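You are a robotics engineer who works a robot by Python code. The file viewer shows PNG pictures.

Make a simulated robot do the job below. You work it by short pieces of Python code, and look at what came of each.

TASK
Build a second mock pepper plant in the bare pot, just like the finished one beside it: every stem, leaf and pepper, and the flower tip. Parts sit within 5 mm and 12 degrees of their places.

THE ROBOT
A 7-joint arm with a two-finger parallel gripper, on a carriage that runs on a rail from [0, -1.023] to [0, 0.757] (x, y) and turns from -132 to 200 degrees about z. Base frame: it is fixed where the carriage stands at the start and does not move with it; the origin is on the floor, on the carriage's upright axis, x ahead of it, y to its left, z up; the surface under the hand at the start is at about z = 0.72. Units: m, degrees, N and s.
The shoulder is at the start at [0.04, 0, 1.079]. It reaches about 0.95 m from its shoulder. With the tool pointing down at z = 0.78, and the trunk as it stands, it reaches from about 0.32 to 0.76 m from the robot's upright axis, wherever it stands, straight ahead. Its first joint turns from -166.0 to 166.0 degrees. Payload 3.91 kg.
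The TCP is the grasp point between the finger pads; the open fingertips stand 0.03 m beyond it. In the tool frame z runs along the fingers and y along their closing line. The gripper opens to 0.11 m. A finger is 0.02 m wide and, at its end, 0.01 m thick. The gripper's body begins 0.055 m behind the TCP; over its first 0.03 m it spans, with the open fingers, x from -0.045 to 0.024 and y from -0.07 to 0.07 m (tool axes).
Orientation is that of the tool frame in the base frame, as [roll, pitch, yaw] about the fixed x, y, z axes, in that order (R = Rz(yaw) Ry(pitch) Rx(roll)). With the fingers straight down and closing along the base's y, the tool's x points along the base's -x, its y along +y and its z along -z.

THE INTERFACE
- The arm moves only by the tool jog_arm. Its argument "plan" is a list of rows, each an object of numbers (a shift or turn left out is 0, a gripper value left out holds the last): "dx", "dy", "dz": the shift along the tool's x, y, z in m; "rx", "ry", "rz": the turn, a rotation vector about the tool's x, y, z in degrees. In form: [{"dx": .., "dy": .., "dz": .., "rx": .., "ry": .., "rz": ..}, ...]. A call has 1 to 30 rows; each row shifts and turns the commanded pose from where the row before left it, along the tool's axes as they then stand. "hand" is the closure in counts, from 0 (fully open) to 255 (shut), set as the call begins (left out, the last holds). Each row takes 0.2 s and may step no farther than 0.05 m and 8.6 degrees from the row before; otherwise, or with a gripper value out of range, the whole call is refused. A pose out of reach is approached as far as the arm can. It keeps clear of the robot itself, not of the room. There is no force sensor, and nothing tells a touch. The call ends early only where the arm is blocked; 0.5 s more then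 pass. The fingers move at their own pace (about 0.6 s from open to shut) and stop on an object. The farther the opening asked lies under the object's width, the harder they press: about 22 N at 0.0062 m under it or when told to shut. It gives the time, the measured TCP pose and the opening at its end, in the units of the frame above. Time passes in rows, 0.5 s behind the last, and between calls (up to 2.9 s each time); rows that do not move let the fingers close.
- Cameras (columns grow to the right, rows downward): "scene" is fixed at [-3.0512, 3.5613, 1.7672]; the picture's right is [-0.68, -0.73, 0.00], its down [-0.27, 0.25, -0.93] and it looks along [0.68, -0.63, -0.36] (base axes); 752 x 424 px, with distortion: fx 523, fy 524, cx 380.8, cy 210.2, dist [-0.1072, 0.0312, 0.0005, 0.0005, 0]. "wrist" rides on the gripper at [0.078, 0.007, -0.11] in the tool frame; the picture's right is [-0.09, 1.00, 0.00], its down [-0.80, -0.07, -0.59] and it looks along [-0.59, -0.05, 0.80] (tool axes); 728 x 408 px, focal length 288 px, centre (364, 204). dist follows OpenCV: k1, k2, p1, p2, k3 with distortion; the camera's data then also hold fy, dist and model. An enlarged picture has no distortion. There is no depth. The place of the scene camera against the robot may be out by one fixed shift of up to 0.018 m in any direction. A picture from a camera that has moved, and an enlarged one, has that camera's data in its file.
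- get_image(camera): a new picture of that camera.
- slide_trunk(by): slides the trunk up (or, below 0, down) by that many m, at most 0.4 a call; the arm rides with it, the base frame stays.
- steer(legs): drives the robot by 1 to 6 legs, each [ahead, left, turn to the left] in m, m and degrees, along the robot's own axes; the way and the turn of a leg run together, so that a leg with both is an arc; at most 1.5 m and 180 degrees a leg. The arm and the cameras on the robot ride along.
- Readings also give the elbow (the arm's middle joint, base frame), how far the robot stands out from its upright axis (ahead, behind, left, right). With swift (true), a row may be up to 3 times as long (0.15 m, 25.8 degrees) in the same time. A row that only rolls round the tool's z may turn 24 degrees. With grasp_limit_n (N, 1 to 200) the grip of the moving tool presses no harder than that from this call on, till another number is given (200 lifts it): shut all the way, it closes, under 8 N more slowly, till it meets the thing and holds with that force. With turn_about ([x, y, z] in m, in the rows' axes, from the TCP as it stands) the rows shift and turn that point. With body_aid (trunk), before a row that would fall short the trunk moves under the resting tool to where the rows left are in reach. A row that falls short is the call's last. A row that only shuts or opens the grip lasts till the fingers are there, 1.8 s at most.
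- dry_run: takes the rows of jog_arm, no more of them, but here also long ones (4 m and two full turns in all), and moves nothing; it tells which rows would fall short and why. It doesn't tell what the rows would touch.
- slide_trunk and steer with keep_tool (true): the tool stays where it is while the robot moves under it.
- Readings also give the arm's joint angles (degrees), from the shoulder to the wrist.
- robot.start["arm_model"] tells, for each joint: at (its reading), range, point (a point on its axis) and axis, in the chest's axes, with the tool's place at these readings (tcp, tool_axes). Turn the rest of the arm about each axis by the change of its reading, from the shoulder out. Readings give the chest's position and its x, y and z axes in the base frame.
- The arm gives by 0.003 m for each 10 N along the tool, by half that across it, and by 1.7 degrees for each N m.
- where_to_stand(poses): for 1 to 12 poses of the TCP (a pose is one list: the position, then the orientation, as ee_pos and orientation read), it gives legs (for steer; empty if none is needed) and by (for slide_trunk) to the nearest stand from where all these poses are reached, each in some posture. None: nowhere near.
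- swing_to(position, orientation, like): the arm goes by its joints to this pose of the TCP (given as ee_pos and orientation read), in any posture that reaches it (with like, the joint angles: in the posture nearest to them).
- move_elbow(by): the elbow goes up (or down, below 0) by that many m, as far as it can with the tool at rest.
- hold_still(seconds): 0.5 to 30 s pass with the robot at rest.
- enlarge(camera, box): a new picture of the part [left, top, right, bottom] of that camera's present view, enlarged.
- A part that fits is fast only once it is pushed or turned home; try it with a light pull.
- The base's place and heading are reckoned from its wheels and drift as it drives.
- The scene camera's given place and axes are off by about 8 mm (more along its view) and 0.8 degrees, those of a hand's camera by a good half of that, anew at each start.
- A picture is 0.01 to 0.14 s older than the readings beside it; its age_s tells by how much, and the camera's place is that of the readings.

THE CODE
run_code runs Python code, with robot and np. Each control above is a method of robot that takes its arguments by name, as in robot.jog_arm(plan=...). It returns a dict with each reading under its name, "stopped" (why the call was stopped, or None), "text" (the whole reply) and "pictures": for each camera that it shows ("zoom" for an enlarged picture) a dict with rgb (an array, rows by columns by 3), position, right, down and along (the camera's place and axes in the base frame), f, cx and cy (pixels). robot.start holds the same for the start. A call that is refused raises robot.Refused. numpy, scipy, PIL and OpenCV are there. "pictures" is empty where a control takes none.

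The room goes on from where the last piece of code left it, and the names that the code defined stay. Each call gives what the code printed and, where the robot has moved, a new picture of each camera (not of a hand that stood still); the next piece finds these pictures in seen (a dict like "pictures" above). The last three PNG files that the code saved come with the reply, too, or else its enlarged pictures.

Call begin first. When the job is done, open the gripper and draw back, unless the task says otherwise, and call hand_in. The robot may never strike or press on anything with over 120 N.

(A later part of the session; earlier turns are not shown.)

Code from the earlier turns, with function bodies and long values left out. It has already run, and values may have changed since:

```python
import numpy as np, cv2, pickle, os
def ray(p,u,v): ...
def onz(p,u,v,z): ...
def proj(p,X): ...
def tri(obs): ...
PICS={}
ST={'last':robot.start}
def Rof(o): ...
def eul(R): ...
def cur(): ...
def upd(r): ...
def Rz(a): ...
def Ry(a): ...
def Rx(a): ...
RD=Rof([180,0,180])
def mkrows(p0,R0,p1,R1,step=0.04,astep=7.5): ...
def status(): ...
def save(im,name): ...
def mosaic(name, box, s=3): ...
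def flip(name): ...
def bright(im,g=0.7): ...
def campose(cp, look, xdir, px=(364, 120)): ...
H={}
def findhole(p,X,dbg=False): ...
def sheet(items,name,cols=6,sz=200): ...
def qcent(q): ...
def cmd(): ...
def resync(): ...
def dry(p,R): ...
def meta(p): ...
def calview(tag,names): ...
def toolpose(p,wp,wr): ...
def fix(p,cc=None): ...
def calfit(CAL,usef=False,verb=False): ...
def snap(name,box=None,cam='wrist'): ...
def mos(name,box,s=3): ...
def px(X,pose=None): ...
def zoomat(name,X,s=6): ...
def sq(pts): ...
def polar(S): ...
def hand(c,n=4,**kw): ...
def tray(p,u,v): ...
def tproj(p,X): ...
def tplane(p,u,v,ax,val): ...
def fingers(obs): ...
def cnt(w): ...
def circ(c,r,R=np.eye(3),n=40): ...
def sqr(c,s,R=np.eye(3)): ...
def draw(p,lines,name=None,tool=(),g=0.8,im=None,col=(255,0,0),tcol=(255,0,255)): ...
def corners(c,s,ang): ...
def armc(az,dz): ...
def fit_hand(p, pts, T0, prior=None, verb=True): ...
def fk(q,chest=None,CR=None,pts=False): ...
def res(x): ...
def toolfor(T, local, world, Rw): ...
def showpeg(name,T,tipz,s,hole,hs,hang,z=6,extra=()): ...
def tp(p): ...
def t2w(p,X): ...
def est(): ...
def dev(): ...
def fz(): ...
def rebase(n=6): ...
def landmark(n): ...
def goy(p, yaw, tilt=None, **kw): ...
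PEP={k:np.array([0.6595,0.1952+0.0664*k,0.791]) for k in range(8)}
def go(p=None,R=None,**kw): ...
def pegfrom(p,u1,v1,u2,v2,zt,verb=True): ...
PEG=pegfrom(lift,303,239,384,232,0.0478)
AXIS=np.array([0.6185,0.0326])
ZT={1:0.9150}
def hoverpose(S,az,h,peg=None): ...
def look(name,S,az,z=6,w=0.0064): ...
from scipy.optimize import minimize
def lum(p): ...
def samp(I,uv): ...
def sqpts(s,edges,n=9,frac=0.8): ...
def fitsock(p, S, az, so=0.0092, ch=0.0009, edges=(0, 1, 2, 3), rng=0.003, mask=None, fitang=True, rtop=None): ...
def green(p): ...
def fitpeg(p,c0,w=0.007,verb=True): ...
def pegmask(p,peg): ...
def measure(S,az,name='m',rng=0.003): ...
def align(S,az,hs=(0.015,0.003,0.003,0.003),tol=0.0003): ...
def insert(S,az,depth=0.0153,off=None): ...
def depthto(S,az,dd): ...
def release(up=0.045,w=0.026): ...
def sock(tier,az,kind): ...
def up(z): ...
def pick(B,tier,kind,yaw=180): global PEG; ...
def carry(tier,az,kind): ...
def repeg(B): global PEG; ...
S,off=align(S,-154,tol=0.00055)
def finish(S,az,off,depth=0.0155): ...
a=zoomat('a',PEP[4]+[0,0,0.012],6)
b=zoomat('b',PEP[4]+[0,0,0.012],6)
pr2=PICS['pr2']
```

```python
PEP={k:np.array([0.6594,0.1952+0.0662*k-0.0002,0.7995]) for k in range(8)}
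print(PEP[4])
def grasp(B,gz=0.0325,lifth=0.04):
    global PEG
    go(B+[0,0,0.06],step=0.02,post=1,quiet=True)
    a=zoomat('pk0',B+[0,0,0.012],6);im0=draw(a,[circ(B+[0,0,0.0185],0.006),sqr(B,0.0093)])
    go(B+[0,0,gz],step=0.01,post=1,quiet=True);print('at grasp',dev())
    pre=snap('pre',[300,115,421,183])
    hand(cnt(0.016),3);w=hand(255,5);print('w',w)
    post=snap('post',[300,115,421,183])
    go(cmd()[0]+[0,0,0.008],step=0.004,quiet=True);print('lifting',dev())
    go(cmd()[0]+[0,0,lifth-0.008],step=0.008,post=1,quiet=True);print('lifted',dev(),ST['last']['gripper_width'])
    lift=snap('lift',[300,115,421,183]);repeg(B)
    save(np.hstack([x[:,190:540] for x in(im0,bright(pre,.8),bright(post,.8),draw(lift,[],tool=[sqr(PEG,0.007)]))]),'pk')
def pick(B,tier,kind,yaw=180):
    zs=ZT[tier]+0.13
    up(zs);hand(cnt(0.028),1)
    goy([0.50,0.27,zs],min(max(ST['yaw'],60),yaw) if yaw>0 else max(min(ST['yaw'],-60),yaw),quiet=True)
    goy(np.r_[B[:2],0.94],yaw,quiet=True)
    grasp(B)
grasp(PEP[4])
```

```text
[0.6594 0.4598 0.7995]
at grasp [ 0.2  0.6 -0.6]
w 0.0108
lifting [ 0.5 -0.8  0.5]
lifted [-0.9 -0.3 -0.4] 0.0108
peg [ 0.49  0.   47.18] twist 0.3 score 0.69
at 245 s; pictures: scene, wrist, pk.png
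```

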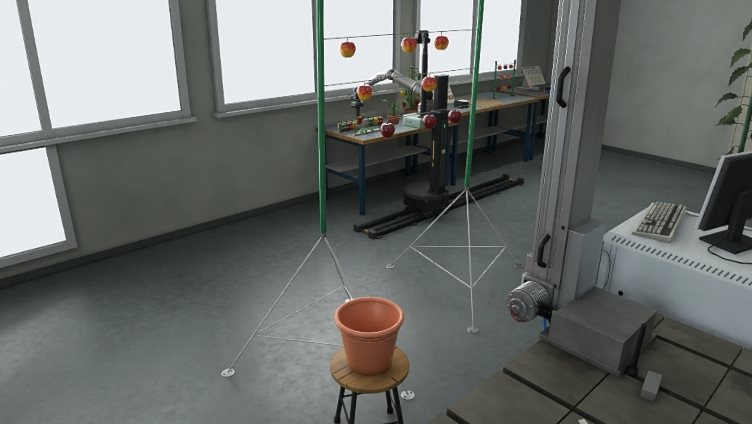

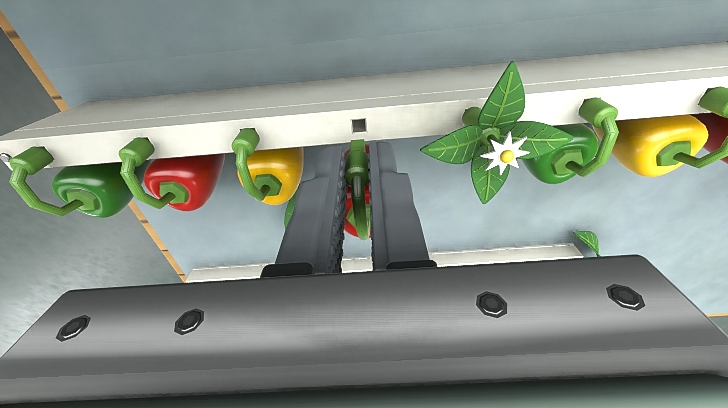

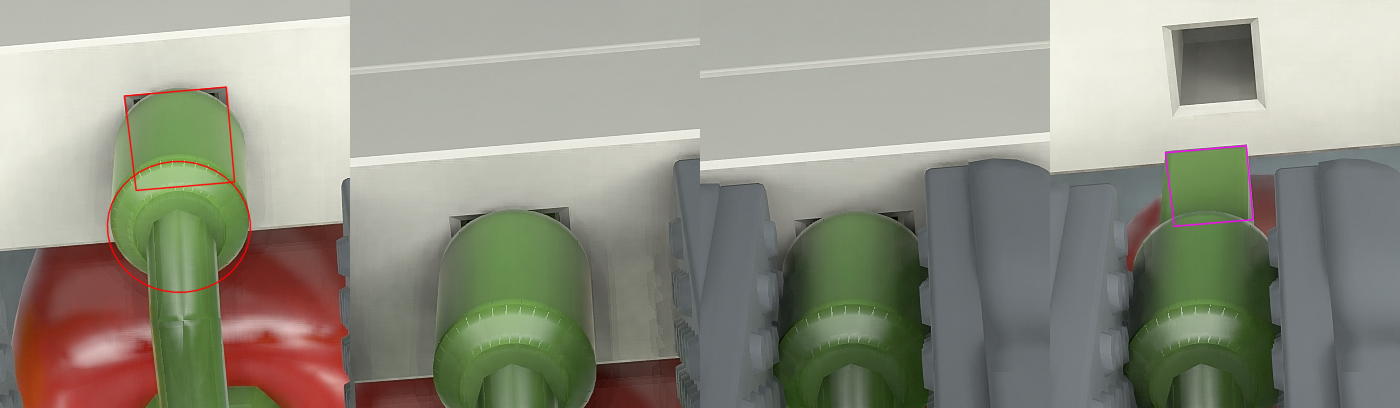

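```python
def sock(tier,az,kind): return np.r_[AXIS+0.05*np.array([np.cos(np.radians(az)),np.sin(np.radians(az))]),ZT[tier]-(0.0125 if kind=='L' else 0.021)]
up(0.99)
S=carry(1,116,'P')
p=snap('chk',[300,115,421,183]);fitpeg(p,PEG)
S,off=align(S,116,tol=0.00055)
```

```text
t 251.1 pos [0.5962, 0.0775, 0.9816] ori [-179.7, 0.0, -64.1] w 0.0108 q [12.6, 36.1, -0.1, 89.6, 0.2, 54.1, -128.7] base [-0.0002, 0.204, 0.0] stopped None
peg [ 0.53 -0.06 47.18] twist 0.3 score 0.87
sock-pred [0.79 0.83] az 116.0 score 0.57 sock-peg [  1.8    0.32 -14.48]
sock-pred [-0.6  -0.39] az 117.2 score 0.44 sock-peg [-0.84 -0.18 -2.57]
sock-pred [-0.17 -0.03] az 118.0 score 0.45 sock-peg [-0.8  -0.17 -2.64]
sock-pred [ 0.8  -0.19] az 115.5 score 0.44 sock-peg [ 1.07  0.08 -2.73]
at 254 s; pictures: scene, wrist, al.png
```

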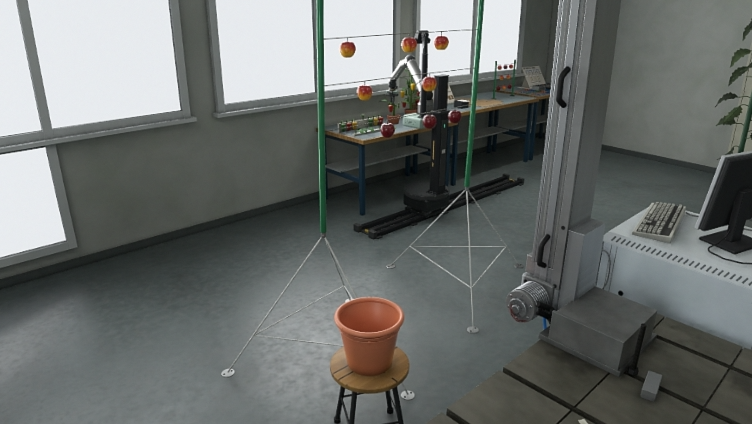

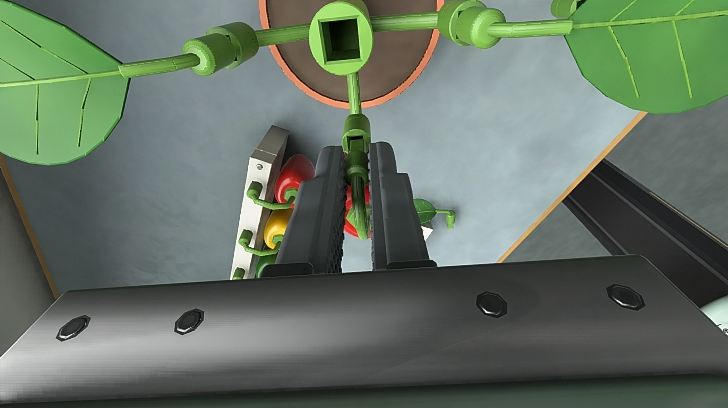

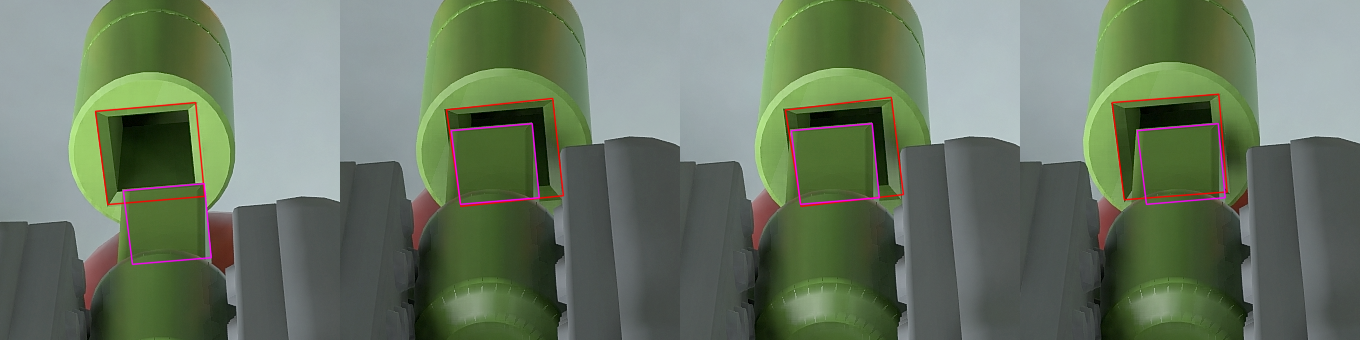

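```python
def redo(dxy,z=None,rise=0.012):
    p=cmd()[0]+np.r_[dxy,0]
    if z is not None: p[2]=z
    go(p+[0,0,rise],step=0.02,quiet=True);go(p,step=0.006,post=1,quiet=True)
def align(S,az,tol=0.0005,n=5,first=True,off=None):
    ims=[]
    if first:
        go(hoverpose(S,az,0.015),Rz(az)@RD,step=0.006,post=1,quiet=True)
        S,am,off,sc,im=measure(S,az,rng=0.004);ims.append(im)
    for i in range(n):
        redo(off[:2]*(0.9 if i==0 and first else 0.75),hoverpose(S,az,0.003)[2],rise=0.015)
        S,am,off,sc,im=measure(S,az,rng=0.0018);ims.append(im)
        if np.hypot(*off[:2])<tol: break
    save(np.hstack(ims[-4:]),'al');return S,off
S,off=align(S,116,first=False,off=off)
```

```text
sock-pred [-0.41  0.99] az 116.3 score 0.41 sock-peg [-0.49  0.5  -2.22]
sock-pred [ 0.73 -0.37] az 116.5 score 0.4 sock-peg [ 0.89  0.15 -2.88]
sock-pred [-0.61 -0.39] az 115.0 score 0.46 sock-peg [-0.67 -1.03 -2.52]
sock-pred [0.37 0.35] az 116.6 score 0.39 sock-peg [ 0.54  0.82 -2.48]
sock-pred [-0.67 -0.15] az 117.9 score 0.46 sock-peg [-0.19 -0.75 -1.99]
at 262 s; pictures: scene, wrist, al.png
```

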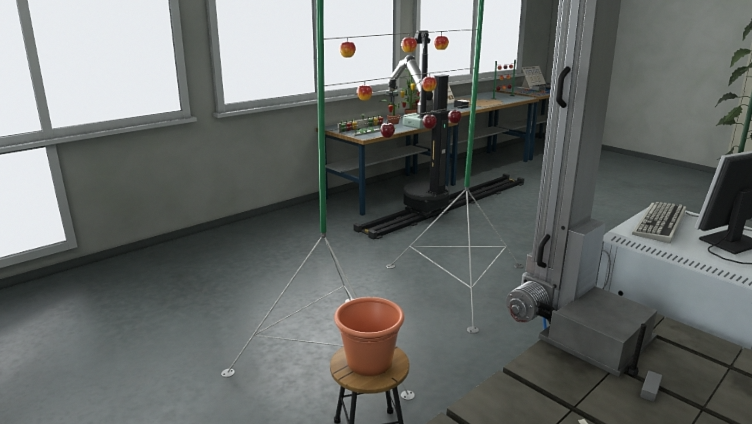

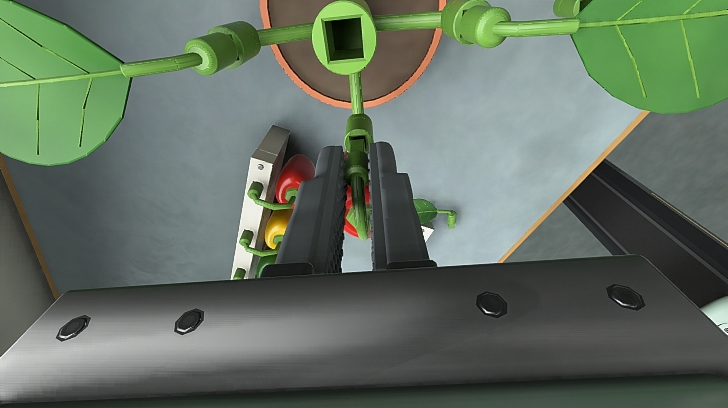

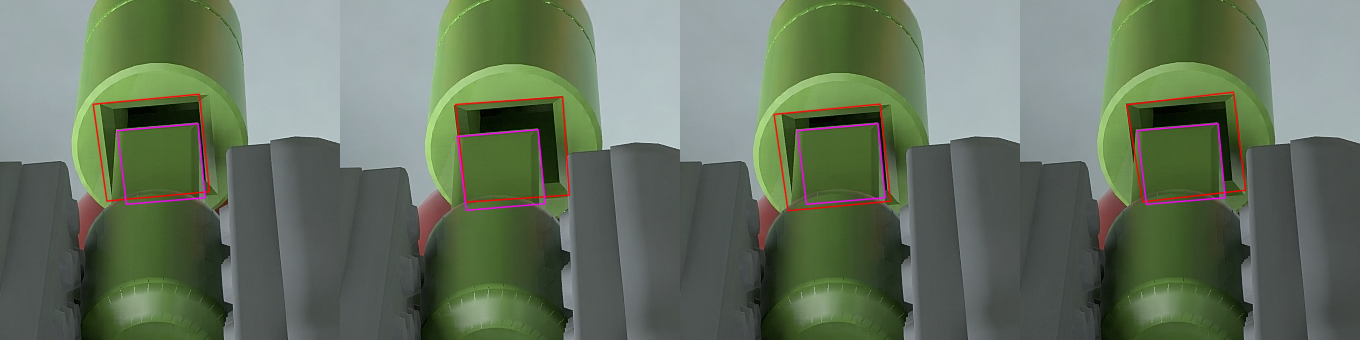

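```python
def fitsock(p,S,az,so=0.0093,ch=0.001,rng=0.003,mask=None,ro=0.008,edges=(0,1,2,3),rch=0.0007):
    I=lum(p);Gr=green(p);Po,No=sqpts(so,edges);Pi,Ni=sqpts(so-2*ch,edges);Pi=Pi+[0,0,-ch]
    dl=1.8*np.linalg.norm(S-p['position'])/p['f']
    groups=[(Po,No,I,True,1.0,0.2,True),(Pi,Ni,I,False,0.7,0.3,True)]
    if ro:
        v=p['position']-S;a0=np.arctan2(v[1],v[0])
        an=a0+np.radians(np.linspace(-100,100,25));Nc=np.c_[np.cos(an),np.sin(an),0*an]
        groups.append((Nc*(ro-rch),Nc,I,True,0.7,0.15,False))
        an=a0+np.radians(np.linspace(-70,70,19));Nc=np.c_[np.cos(an),np.sin(an),0*an]
        groups.append((Nc*ro-[0,0,rch],Nc,I,True,0.7,0.15,False))
        da=np.arccos(min(0.99,ro/np.hypot(v[0],v[1])))
        Ns=np.array([[np.cos(a0+s*da),np.sin(a0+s*da),0] for s in(-1,1) for z in range(10)]);Ps=Ns*ro-np.array([[0,0,0.001+0.0012*z] for s in(-1,1) for z in range(10)])
        groups.append((Ps,-Ns,Gr,False,1.2,0.4,False))
    def score(x):
        x=np.atleast_2d(x);R=Rz(az+x[0,2]);C=S+np.c_[x[:,:2]/1000,np.zeros(len(x))];tot=0;W=0
        for Pm,Nm,Im,ab,w,sc,rot in groups:
            Rr=R if rot else np.eye(3)
            uo=proj(p,C[:,None]+((Pm+Nm*dl)@Rr.T)[None]);ui=proj(p,C[:,None]+((Pm-Nm*dl)@Rr.T)[None])
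            g=np.tanh((samp(Im,uo)-samp(Im,ui))/sc)
            if ab: g=np.abs(g)
            if mask is not None: g=g*mask(uo)*mask(ui)
            tot=tot+w*g.sum(1);W+=w*len(Pm)
        return tot/W
    gr=np.arange(-rng*1000,rng*1000+.01,0.12);G=np.array([(x,y,0) for x in gr for y in gr]);sc=score(G);x0=G[sc.argmax()]
    s=minimize(lambda x:-score(x)[0],x0,method='Nelder-Mead',options=dict(initial_simplex=x0+np.array([[0,0,0],[.1,0,0],[0,.1,0],[0,0,1.5]]),xatol=.01,fatol=1e-4))
    return S+np.r_[s.x[:2]/1000,0],az+s.x[2],-s.fun
S,am,off,sc,im=measure(S,116,rng=0.0018);save(im,'al')
finish(S,116,off)
```

```text
sock-pred [-0.04  0.19] az 116.3 score 0.52 sock-peg [-0.23 -0.56 -1.99]
cmd depth 3.0 real 3.4 dev [-1.1 -0.7  0. ]
cmd depth 7.0 real 7.2 dev [-2.2 -0.4  0.2]
cmd depth 12.0 real 12.2 dev [-0.7  0.3  0.2]
cmd depth 16.5 real 15.6 dev [-2.1 -0.1  1.3]
go err mm [-1.7 -0.3  2.9] deg 0.25 w 0.0108 q [12.7, 41.0, 0.1, 90.8, 0.3, 48.3, -128.6]
cmd depth 18.5 real 15.3 dev [-1.3 -0.3  3.6]
at 269 s; pictures: scene, wrist, al.png, fin.png
```

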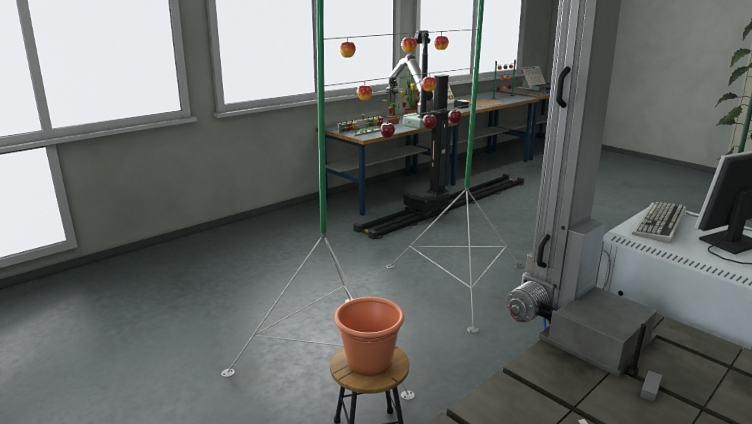

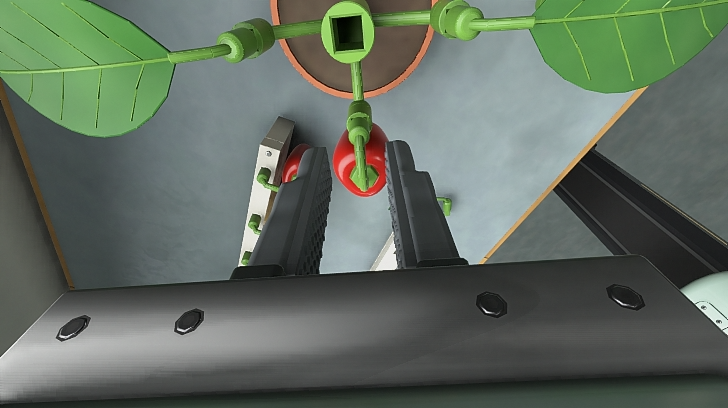

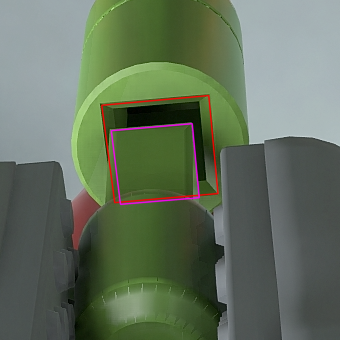

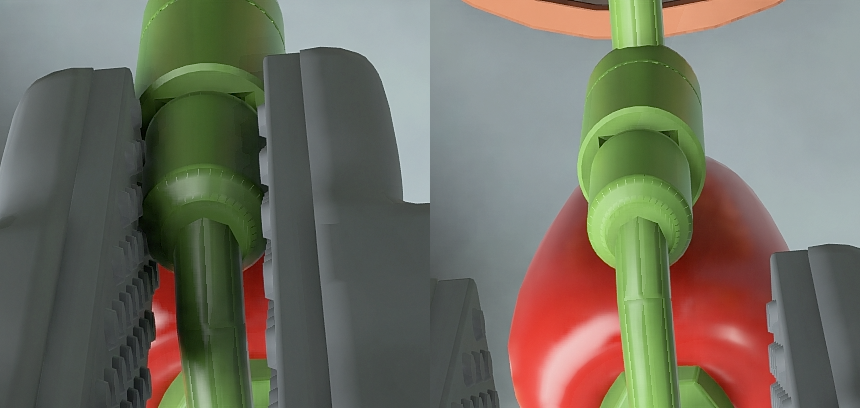

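```python
up(1.05);hand(cnt(0.028),1)
goy([0.62,0.27,1.03],150,quiet=True)
print(dry(PEP[0]+[0,0,0.2],Rz(180)@RD))
goy(PEP[0]+[0,0.03,0.2],180)
print(dry(PEP[0]+[0,0,0.033],Rz(180)@RD))
go(PEP[0]+[0,0,0.16],step=0.02)
r=robot.enlarge(camera='scene',box=[350,70,440,135])
```

```text
every row is in reach
go err mm [ 0.3  0.  -0.4] deg 0.46 w 0.0276 q [6.6, 42.9, 14.5, 75.2, -11.1, 63.4, -171.1]
every row is in reach
go err mm [-0.3  1.   0.7] deg 0.14 w 0.0276 q [14.6, 46.7, 23.1, 77.4, -19.4, 59.8, -168.3]
at 274 s; pictures: scene, wrist, 530_zoom.png
```

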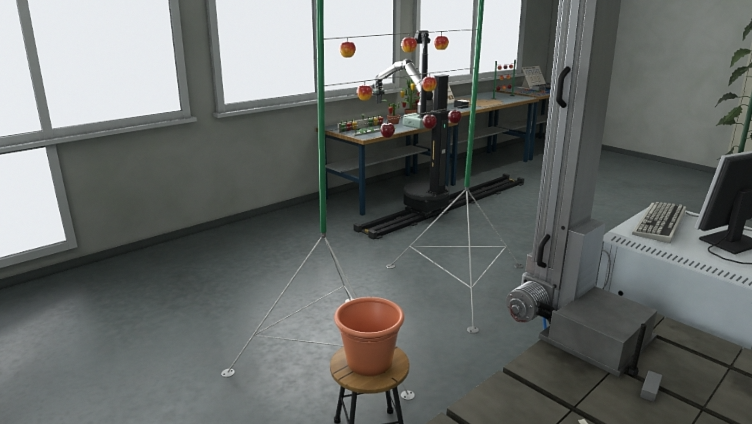

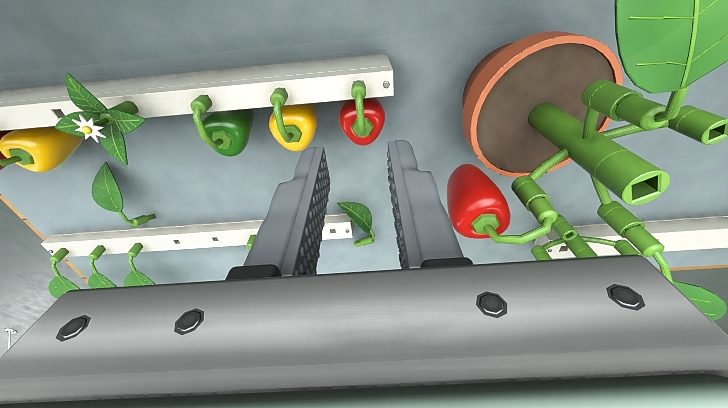

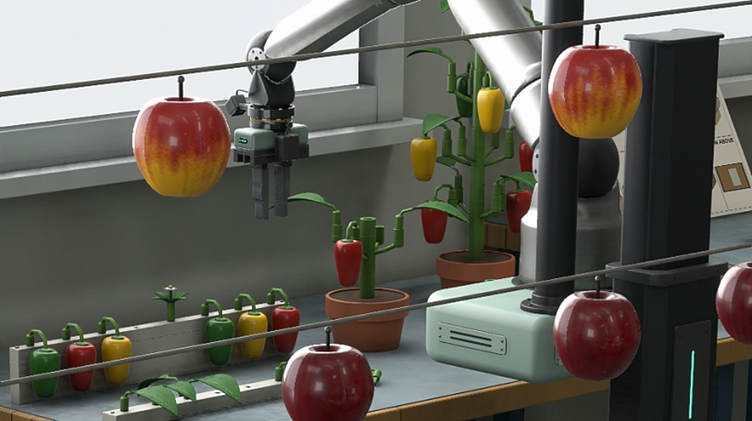

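```python
grasp(PEP[0])
```

```text
at grasp [ 0.7  0.3 -1.2]
w 0.0108
lifting [ 0.4 -0.6 -0.2]
lifted [-0.5  0.1  0.4] 0.0108
peg [-0.08 -0.19 46.8 ] twist -0.2 score 0.71
at 282 s; pictures: scene, wrist, pk.png
```

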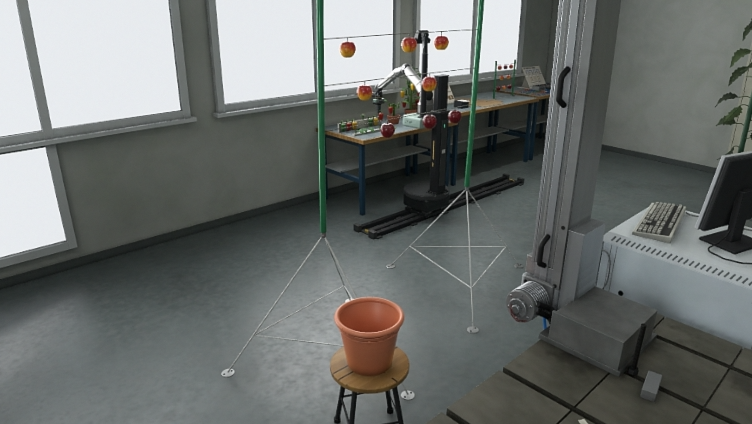

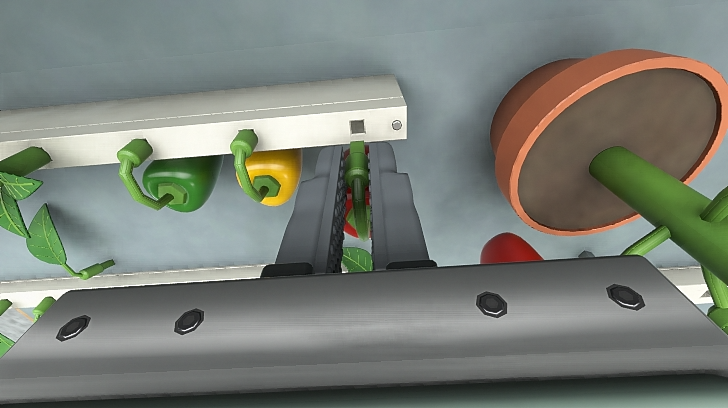

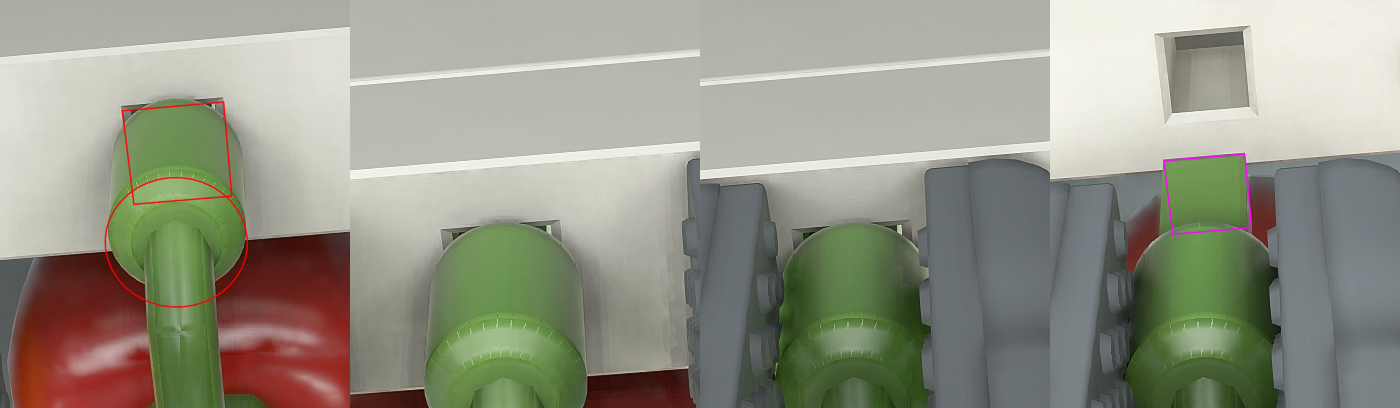

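```python
def align(S,az,tol=0.0006,n=5,first=True,off=None):
    ims=[]
    if first:
        go(hoverpose(S,az,0.015),Rz(az)@RD,step=0.006,post=1,quiet=True)
        S,am,off,sc,im=measure(S,az,rng=0.005);ims.append(im)
    for i in range(n):
        if i==0 and first: go(np.r_[cmd()[0][:2]+off[:2]*0.8,hoverpose(S,az,0.003)[2]],step=0.006,post=1,quiet=True)
        else: redo(off[:2]*0.55,hoverpose(S,az,0.003)[2],rise=0.012)
        S,am,off,sc,im=measure(S,az,rng=0.0018);ims.append(im)
        if np.abs(Rz(-az)@off)[:2].max()<tol: break
    save(np.hstack(ims[-4:]),'al');return S,off
up(1.06)
S=carry(1,-64,'P')
p=snap('chk',[300,115,421,183]);fitpeg(p,PEG)
S,off=align(S,-64)
```

```text
t 294.9 pos [0.6409, -0.0104, 0.9808] ori [179.9, 0.2, 116.2] w 0.0108 q [11.2, 46.9, -14.5, 71.2, 11.8, 63.2, 37.3] base [-0.0002, 0.204, 0.0] stopped None
peg [ 0.01 -0.14 46.8 ] twist 0.0 score 0.83
sock-pred [ 0.05 -0.27] az -64.4 score 0.56 sock-peg [  0.88  -1.13 -14.73]
sock-pred [ 0.18 -1.15] az -62.3 score 0.47 sock-peg [-0.99  0.01 -3.62]
sock-pred [0.16 0.81] az -63.6 score 0.42 sock-peg [-0.05 -0.84 -3.85]
sock-pred [-0.43  0.13] az -64.4 score 0.45 sock-peg [-0.42 -0.05 -3.86]
at 300 s; pictures: scene, wrist, al.png
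```

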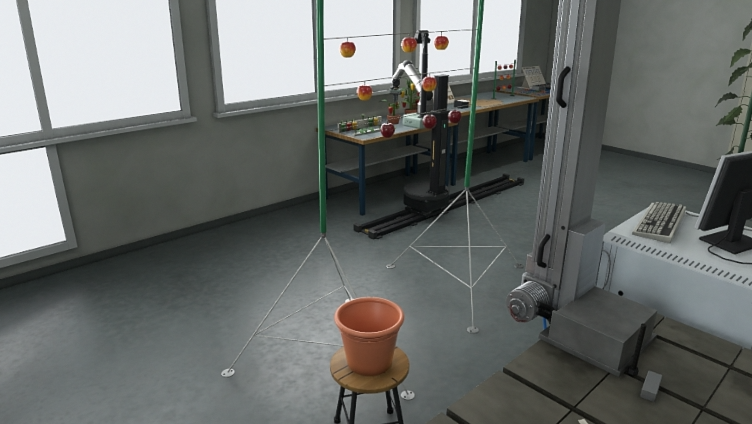

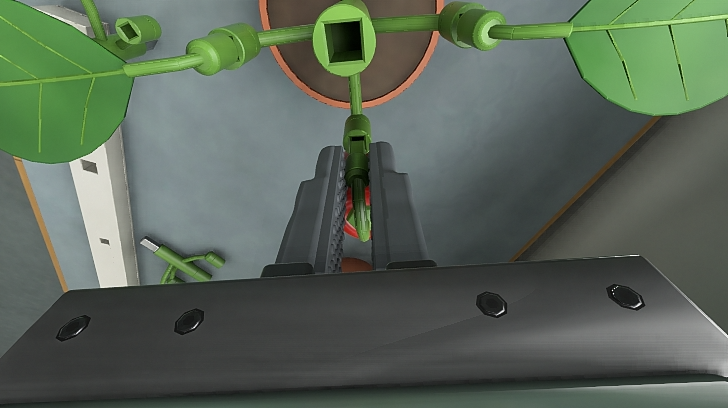

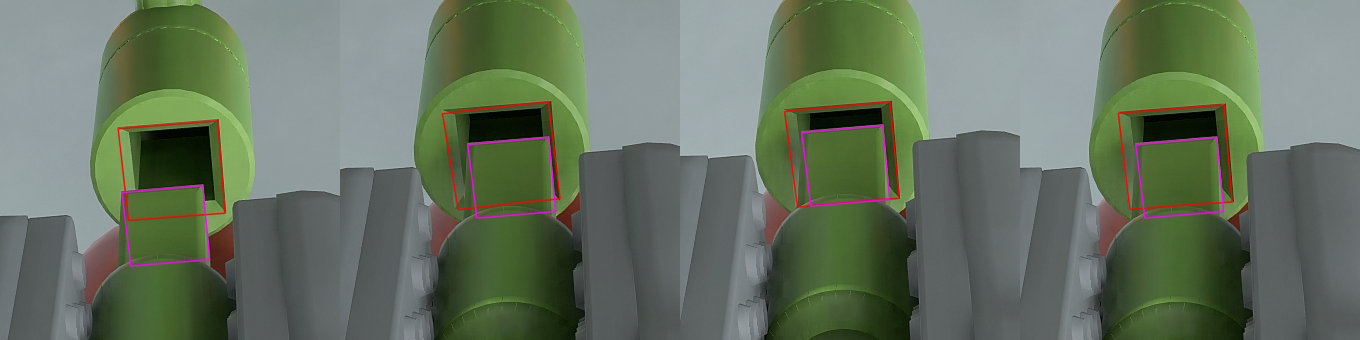

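```python
if finish(S,-64,off):
    up(1.05);hand(0,1)
    goy([0.58,0.03,1.05],0,quiet=True,post=2)
    a=mos('t1done',[180,0,560,240],3);save(bright(a,.8),'a')
```

```text
cmd depth 3.0 real 2.4 dev [0.1 0.8 1. ]
cmd depth 7.0 real 6.1 dev [0.5 1.  1.3]
cmd depth 12.0 real 10.9 dev [0.4 0.3 1.5]
cmd depth 16.5 real 14.8 dev [1.  0.2 2.1]
go err mm [0.4 1.2 3. ] deg 0.62 w 0.0108 q [11.6, 50.8, -13.9, 73.4, 12.5, 56.9, 36.6]
cmd depth 18.5 real 15.8 dev [0.3 0.2 3.1]
go err mm [-1.   2.3  1.8] deg 0.35 w 0.0258 q [11.5, 43.5, -15.1, 65.8, 10.8, 72.2, 38.0]
at 311 s; pictures: scene, wrist, fin.png, a.png
```

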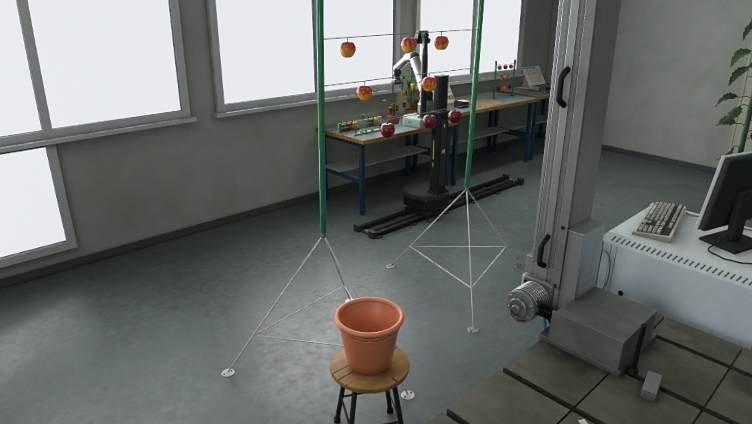

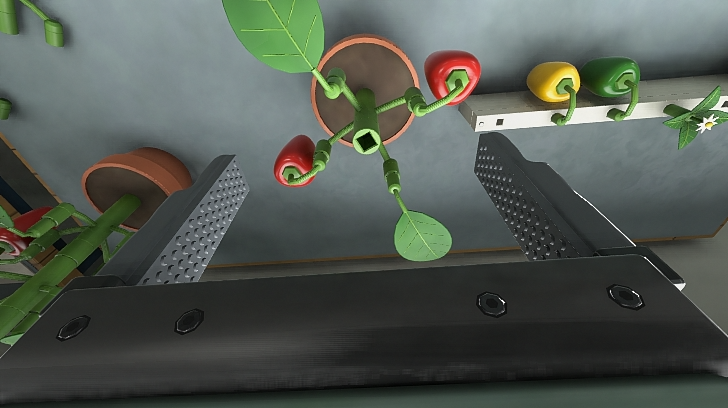

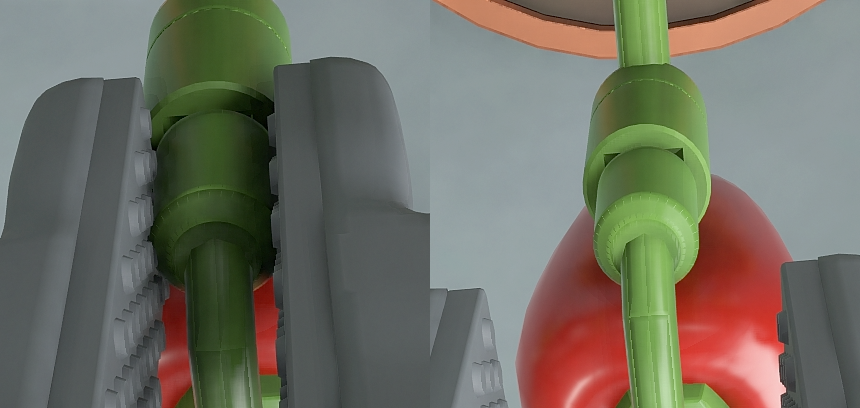

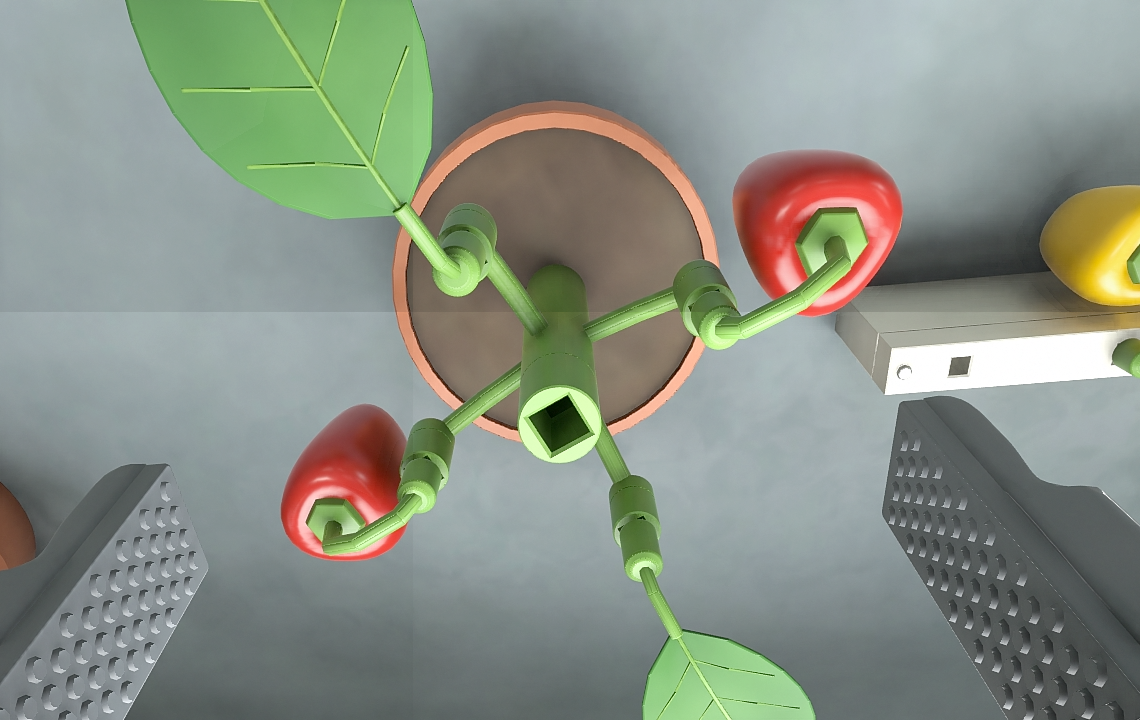

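```python
go([0.43,0.07,1.05],RD)
r=upd(robot.steer(legs=[[0,-0.45,0]]));print(r['text'])
rebase()
go([0.46,-0.46,0.93],Ry(15)@RD,post=2)
a=mos('u1',[180,0,560,262],3);save(bright(a,.8),'a')
```

```text
go err mm [-0.7  1.  -0.4] deg 0.41 w 0.11 q [15.0, 9.9, -3.9, 118.1, 0.9, 51.6, -19.5]
clock: 314.9
ee_pos: [0.4295, -0.3863, 1.0502]
orientation: [179.9, 0.1, -179.9]
gripper_width: 0.11
joint angles: [15.1, 10.1, -3.9, 117.9, 1.0, 51.9, -19.6]
elbow: [0.1419, -0.2833, 1.4469]
trunk travel left (down, up): [-0.525, 0.065]
robot x, y, heading: [-0.0028, -0.2548, 0.2]
stands out: [0.484, 0.209, 1.222, 0.979]
chest position: [-0.001, -0.2561, 1.0796]
chest axes: [[1.0, 0.0024, 0.0001], [-0.0024, 1.0, 0.0008], [-0.0001, -0.0008, 1.0]]
rebased [ 0.4297 -0.3843  1.0515] [-180.        0.1333 -179.9   ] [0.6195 0.5219 0.3792]
go err mm [ 1.3  0.8 -0.4] deg 0.32 w 0.11 q [18.4, 34.9, -6.7, 103.4, -2.7, 55.5, -22.7]
at 321 s; pictures: scene, wrist, a.png
```

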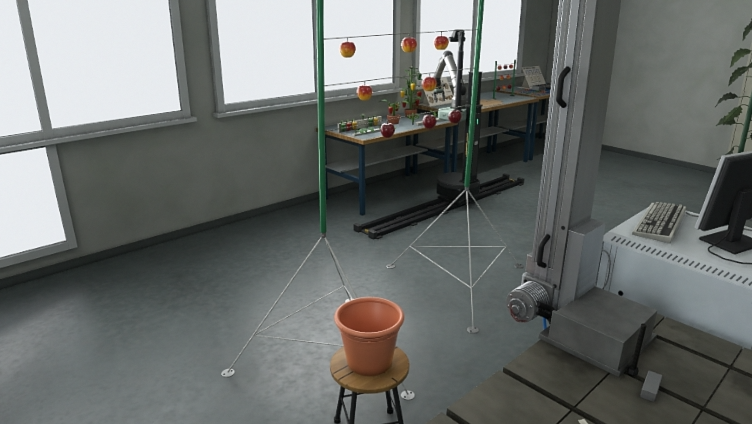

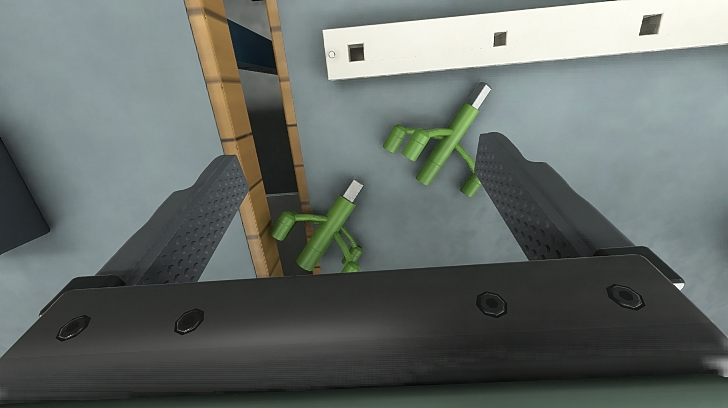

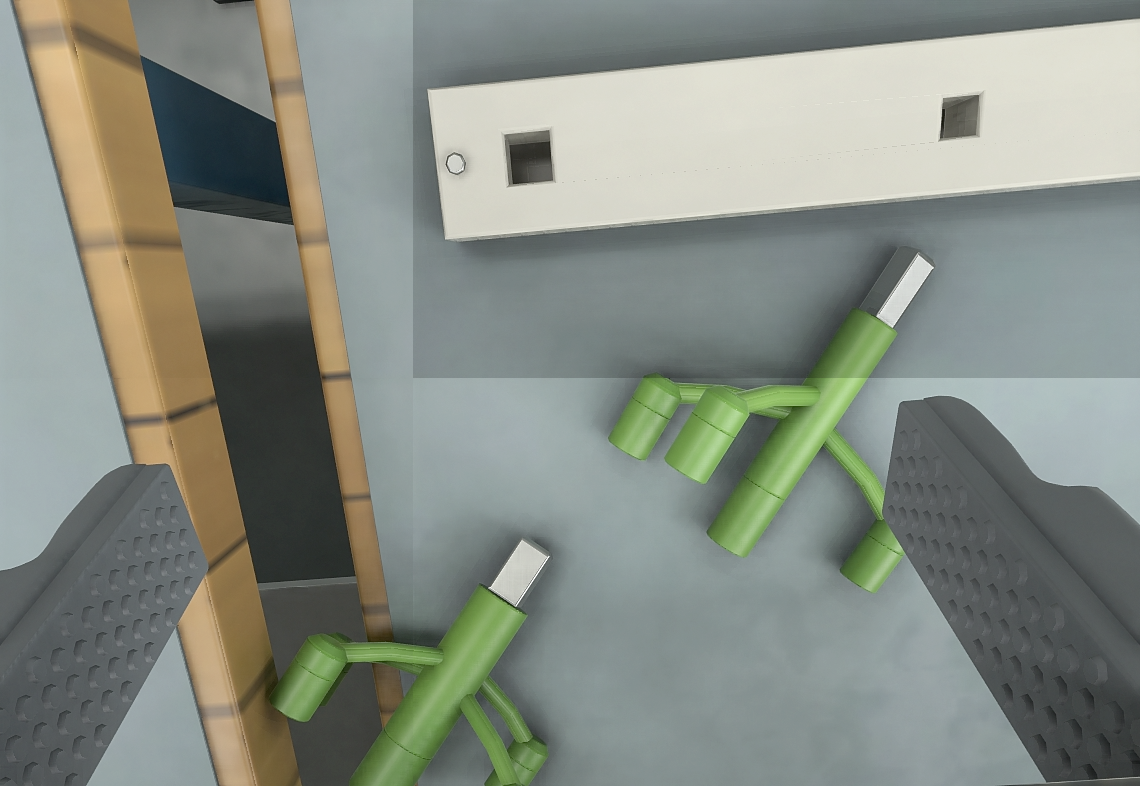

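```python
H['S0']=np.array([0.389,-0.4609,0.7485]);H['S1']=np.array([0.389,-0.3359,0.7485]);H['S2']=np.array([0.389,-0.2109,0.7485]);H['S3']=np.array([0.389,-0.0859,0.7485])
u1=PICS['u1'];print(onz(u1,529,157,0.7485),onz(u1,961,116,0.7485))
def mosat(name,X,half=(120,100),s=4):
    u,v=px(X);l=int(np.clip(u-half[0],0,728-2*half[0]));t=int(np.clip(v-half[1],0,408-2*half[1]))
    return mos(name,[l,t,l+2*half[0],t+2*half[1]],s)
X2=np.array([0.555,-0.49,0.745])
go([0.54,-0.50,0.88],Ry(12)@RD,post=2)
a=mosat('u2',X2);save(bright(a,.8),'a')
go([0.52,-0.56,0.88],Rz(60)@Ry(0)@RD,post=2)
b=mosat('u3',X2);save(bright(b,.8),'b')
go([0.47,-0.46,0.85],Rz(-30)@Ry(-8)@RD,post=2)
c=mosat('u4',X2);save(bright(c,.8),'c')
```

```text
[ 0.3893 -0.4605  0.7485] [ 0.3894 -0.3351  0.7485]
go err mm [ 0.6  0.  -2.3] deg 0.34 w 0.11 q [21.0, 49.0, -5.4, 85.0, -1.0, 57.2, -24.4]
go err mm [ 0.1 -0.3 -0.1] deg 0.33 w 0.11 q [40.9, 45.8, 12.0, 91.6, -12.3, 44.0, -83.8]
go err mm [ 0.4 -0.6 -0.6] deg 0.23 w 0.11 q [17.6, 37.4, -9.5, 117.3, 16.2, 18.4, -9.5]
at 328 s; pictures: scene, wrist, a.png, b.png, c.png
```

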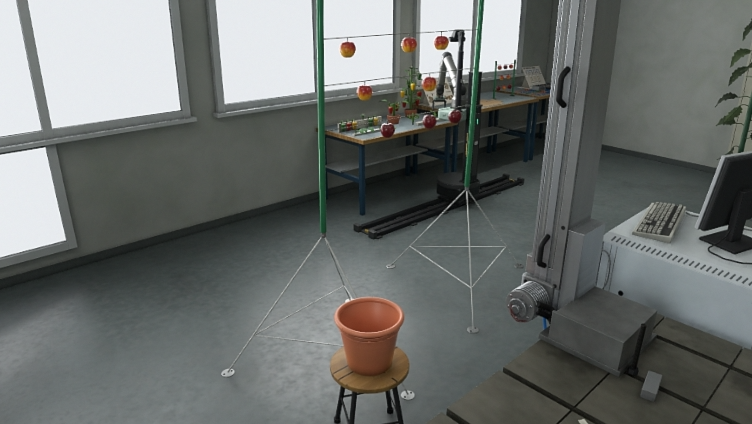

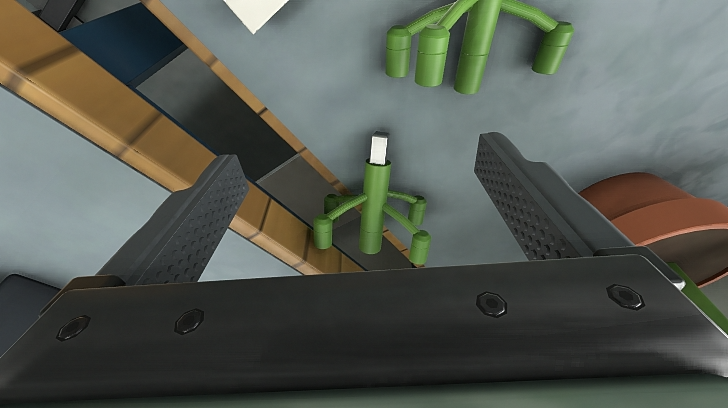

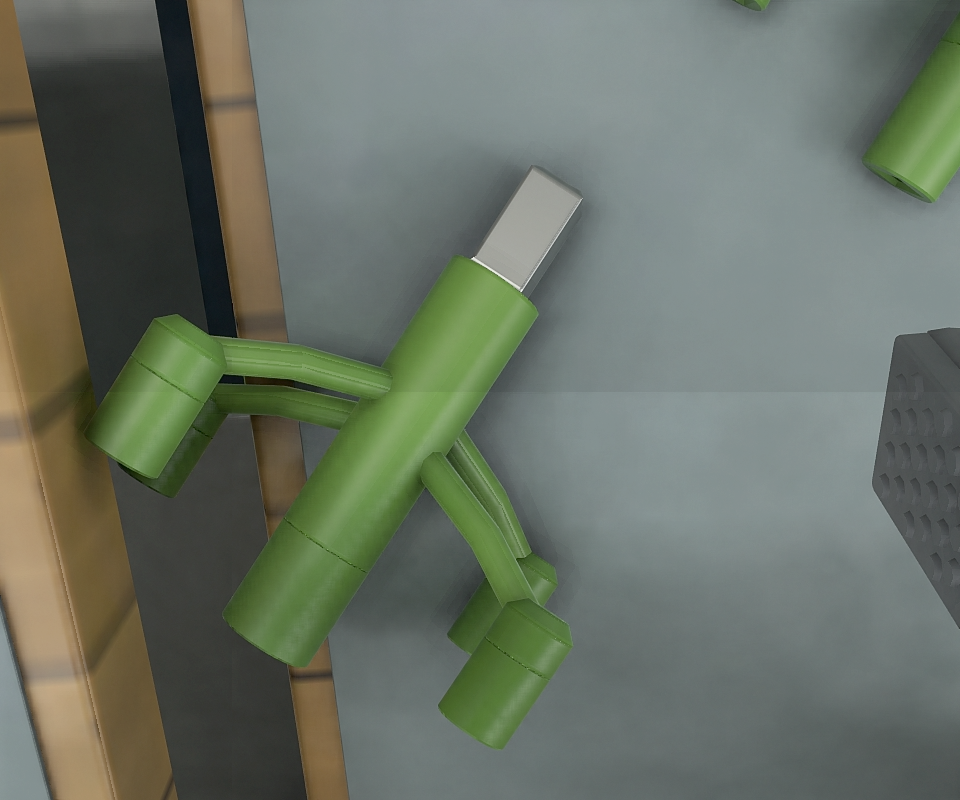

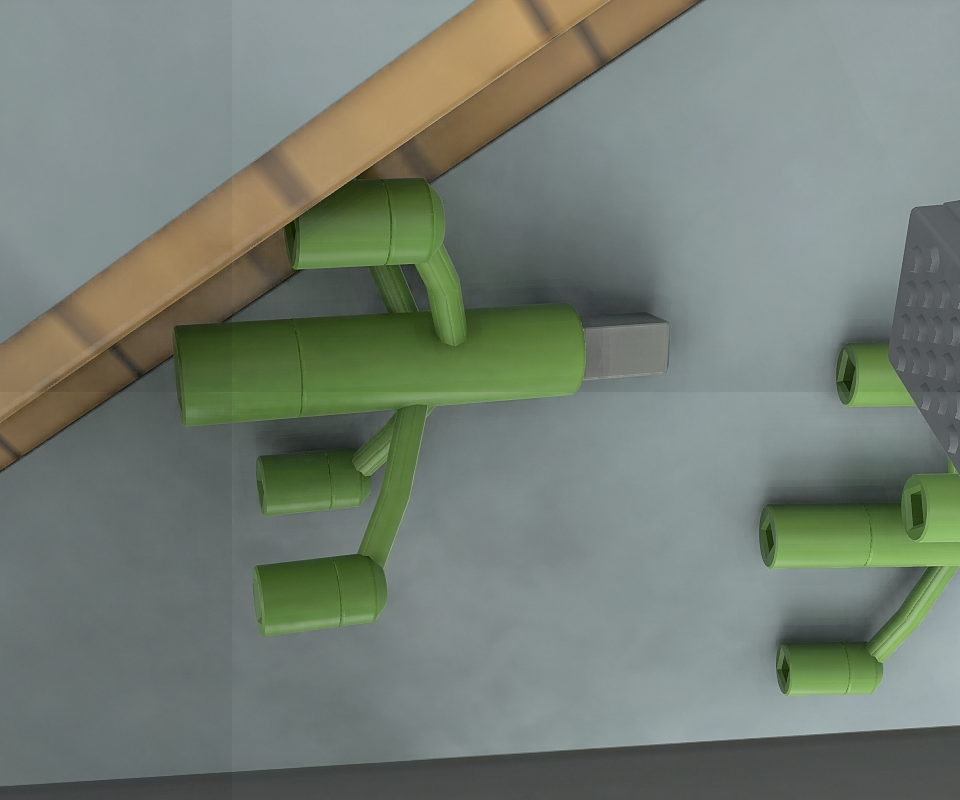

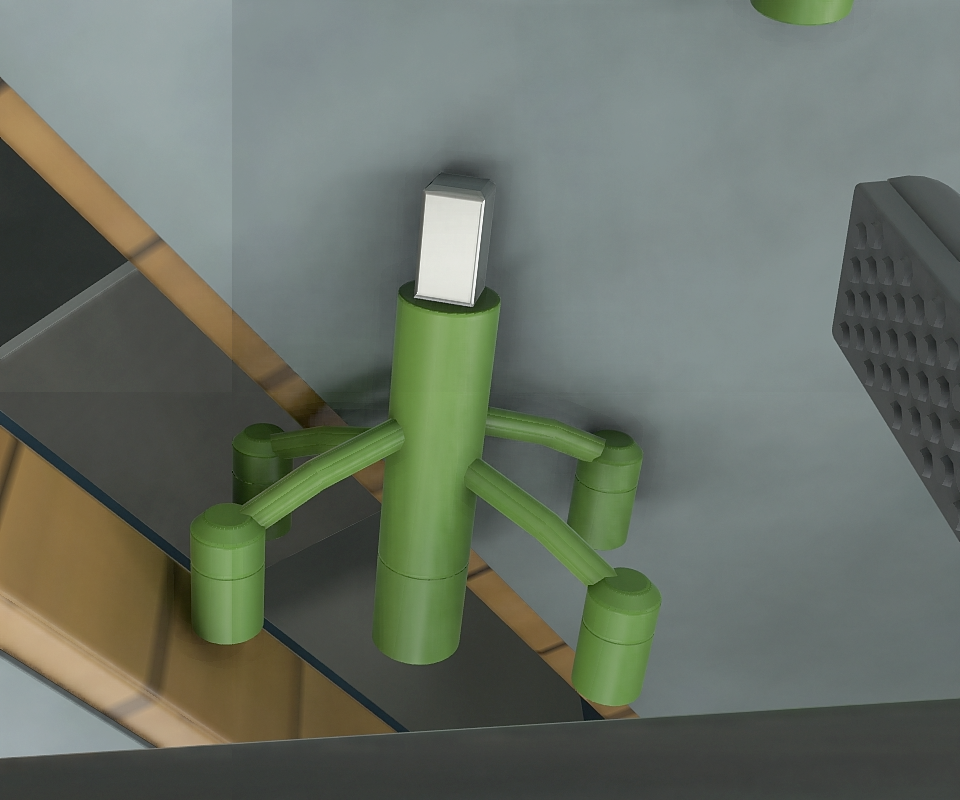

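```python
u2,u3,u4=PICS['u2'],PICS['u3'],PICS['u4']
o={'top':[(u2,264,642),(u3,180,376),(u4,417,640)],'bot':[(u2,498,284),(u3,576,350),(u4,449,298)],
'A':[(u2,120,456),(u3,291,228),(u4,227,625)],'D':[(u2,471,727),(u3,258,601),(u4,610,685)],'C':[(u3,260,486),(u4,598,533)],'B':[(u2,143,478),(u4,262,522)],
'pg1':[(u2,532,167),(u3,669,322),(u4,425,192)],'pg2':[(u2,582,198),(u3,668,374),(u4,482,198)]}
Q={k:tri(v) for k,v in o.items()}
for k in Q: print(k,Q[k])
ax=Q['top'][0]-Q['bot'][0];print('L',np.linalg.norm(ax));ax/=np.linalg.norm(ax);print('axis',ax,'az',np.degrees(np.arctan2(ax[1],ax[0])),'el',np.degrees(np.arcsin(ax[2])))
hx=np.cross([0,0,1],ax);hx/=np.linalg.norm(hx);hy=np.cross(ax,hx)
for k in 'A','B','C','D','pg1','pg2':
    d=Q[k][0]-Q['top'][0];print(k,'r',np.hypot(d@hx,d@hy)*1000,'ang',np.degrees(np.arctan2(d@hy,d@hx)),'dz',d@ax*1000)
print('edge own',onz(u2,244,0,0.72),onz(u2,204,0,.72),onz(u2,303,800,.72))
# neighbouring bench: joints on its edge band
u1=PICS['u1']
print(tri([(u2,30,690),(u3,290,200)]))
for z in(0.76,0.78,0.80): print(z,onz(u2,0,470,z),onz(u2,55,800,z),onz(u3,0,412,z),onz(u3,610,0,z),onz(u4,0,620,z),onz(u1,62,0,z),onz(u1,250,780,z))
```

```text
top (array([ 0.5995, -0.5393,  0.7589]), [0.3, 0.5, 0.7])
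bot (array([ 0.5318, -0.4841,  0.7368]), [0.3, 0.8, 0.6])
A (array([ 0.5516, -0.557 ,  0.7762]), [0.3, 0.2, 0.2])
D (array([ 0.61  , -0.496 ,  0.7842]), [0.6, 0.3, 0.8])
C (array([ 0.619 , -0.4946,  0.7334]), [0.3, 0.3])
B (array([ 0.5715, -0.5684,  0.7246]), [0.8, 0.8])
pg1 (array([ 0.5106, -0.4756,  0.7323]), [0.3, 0.3, 0.6])
pg2 (array([ 0.5167, -0.466 ,  0.7362]), [0.2, 0.1, 0.1])
L 0.09017302358593164
axis [ 0.751  -0.6131  0.245 ] az -39.226783038557414 el 14.183889194843365
A r 49.71105585769132 ang 152.24708858354128 dz -20.879373353325057
B r 51.69802696911789 ang -141.07180042761567 dz -11.632730749389223
C r 51.671695624556314 ang -24.644073987796965 dz -19.076256022306808
D r 49.763422868312745 ang 36.047468969358974 dz -12.52190265053793
pg1 r 6.938305035135318 ang 172.2282833834329 dz -112.43461972635825
pg2 r 6.687379466179161 ang 48.77872070958518 dz -112.74720543833617
edge own [ 0.4749 -0.5312  0.72  ] [ 0.4742 -0.5393  0.72  ] [ 0.6653 -0.5441  0.72  ]
(array([ 0.5548, -0.5665,  0.8191]), [20.3, 20.3])
0.76 [ 0.5566 -0.5869  0.76  ] [ 0.635 -0.593  0.76 ] [ 0.6365 -0.5556  0.76  ] [ 0.4853 -0.5535  0.76  ] [ 0.5334 -0.6136  0.76  ] [ 0.3424 -0.5821  0.76  ] [ 0.5881 -0.5833  0.76  ]
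0.78 [ 0.5511 -0.5784  0.78  ] [ 0.6224 -0.584   0.78  ] [ 0.6218 -0.5609  0.78  ] [ 0.4849 -0.559   0.78  ] [ 0.5186 -0.5905  0.78  ] [ 0.3481 -0.5727  0.78  ] [ 0.576  -0.5737  0.78  ]
0.8 [ 0.5456 -0.57    0.8   ] [ 0.6099 -0.575   0.8   ] [ 0.6071 -0.5663  0.8   ] [ 0.4845 -0.5646  0.8   ] [ 0.5039 -0.5673  0.8   ] [ 0.3538 -0.5632  0.8   ] [ 0.5638 -0.5642  0.8   ]
at 328 s; pictures: none, as the robot has not moved
```

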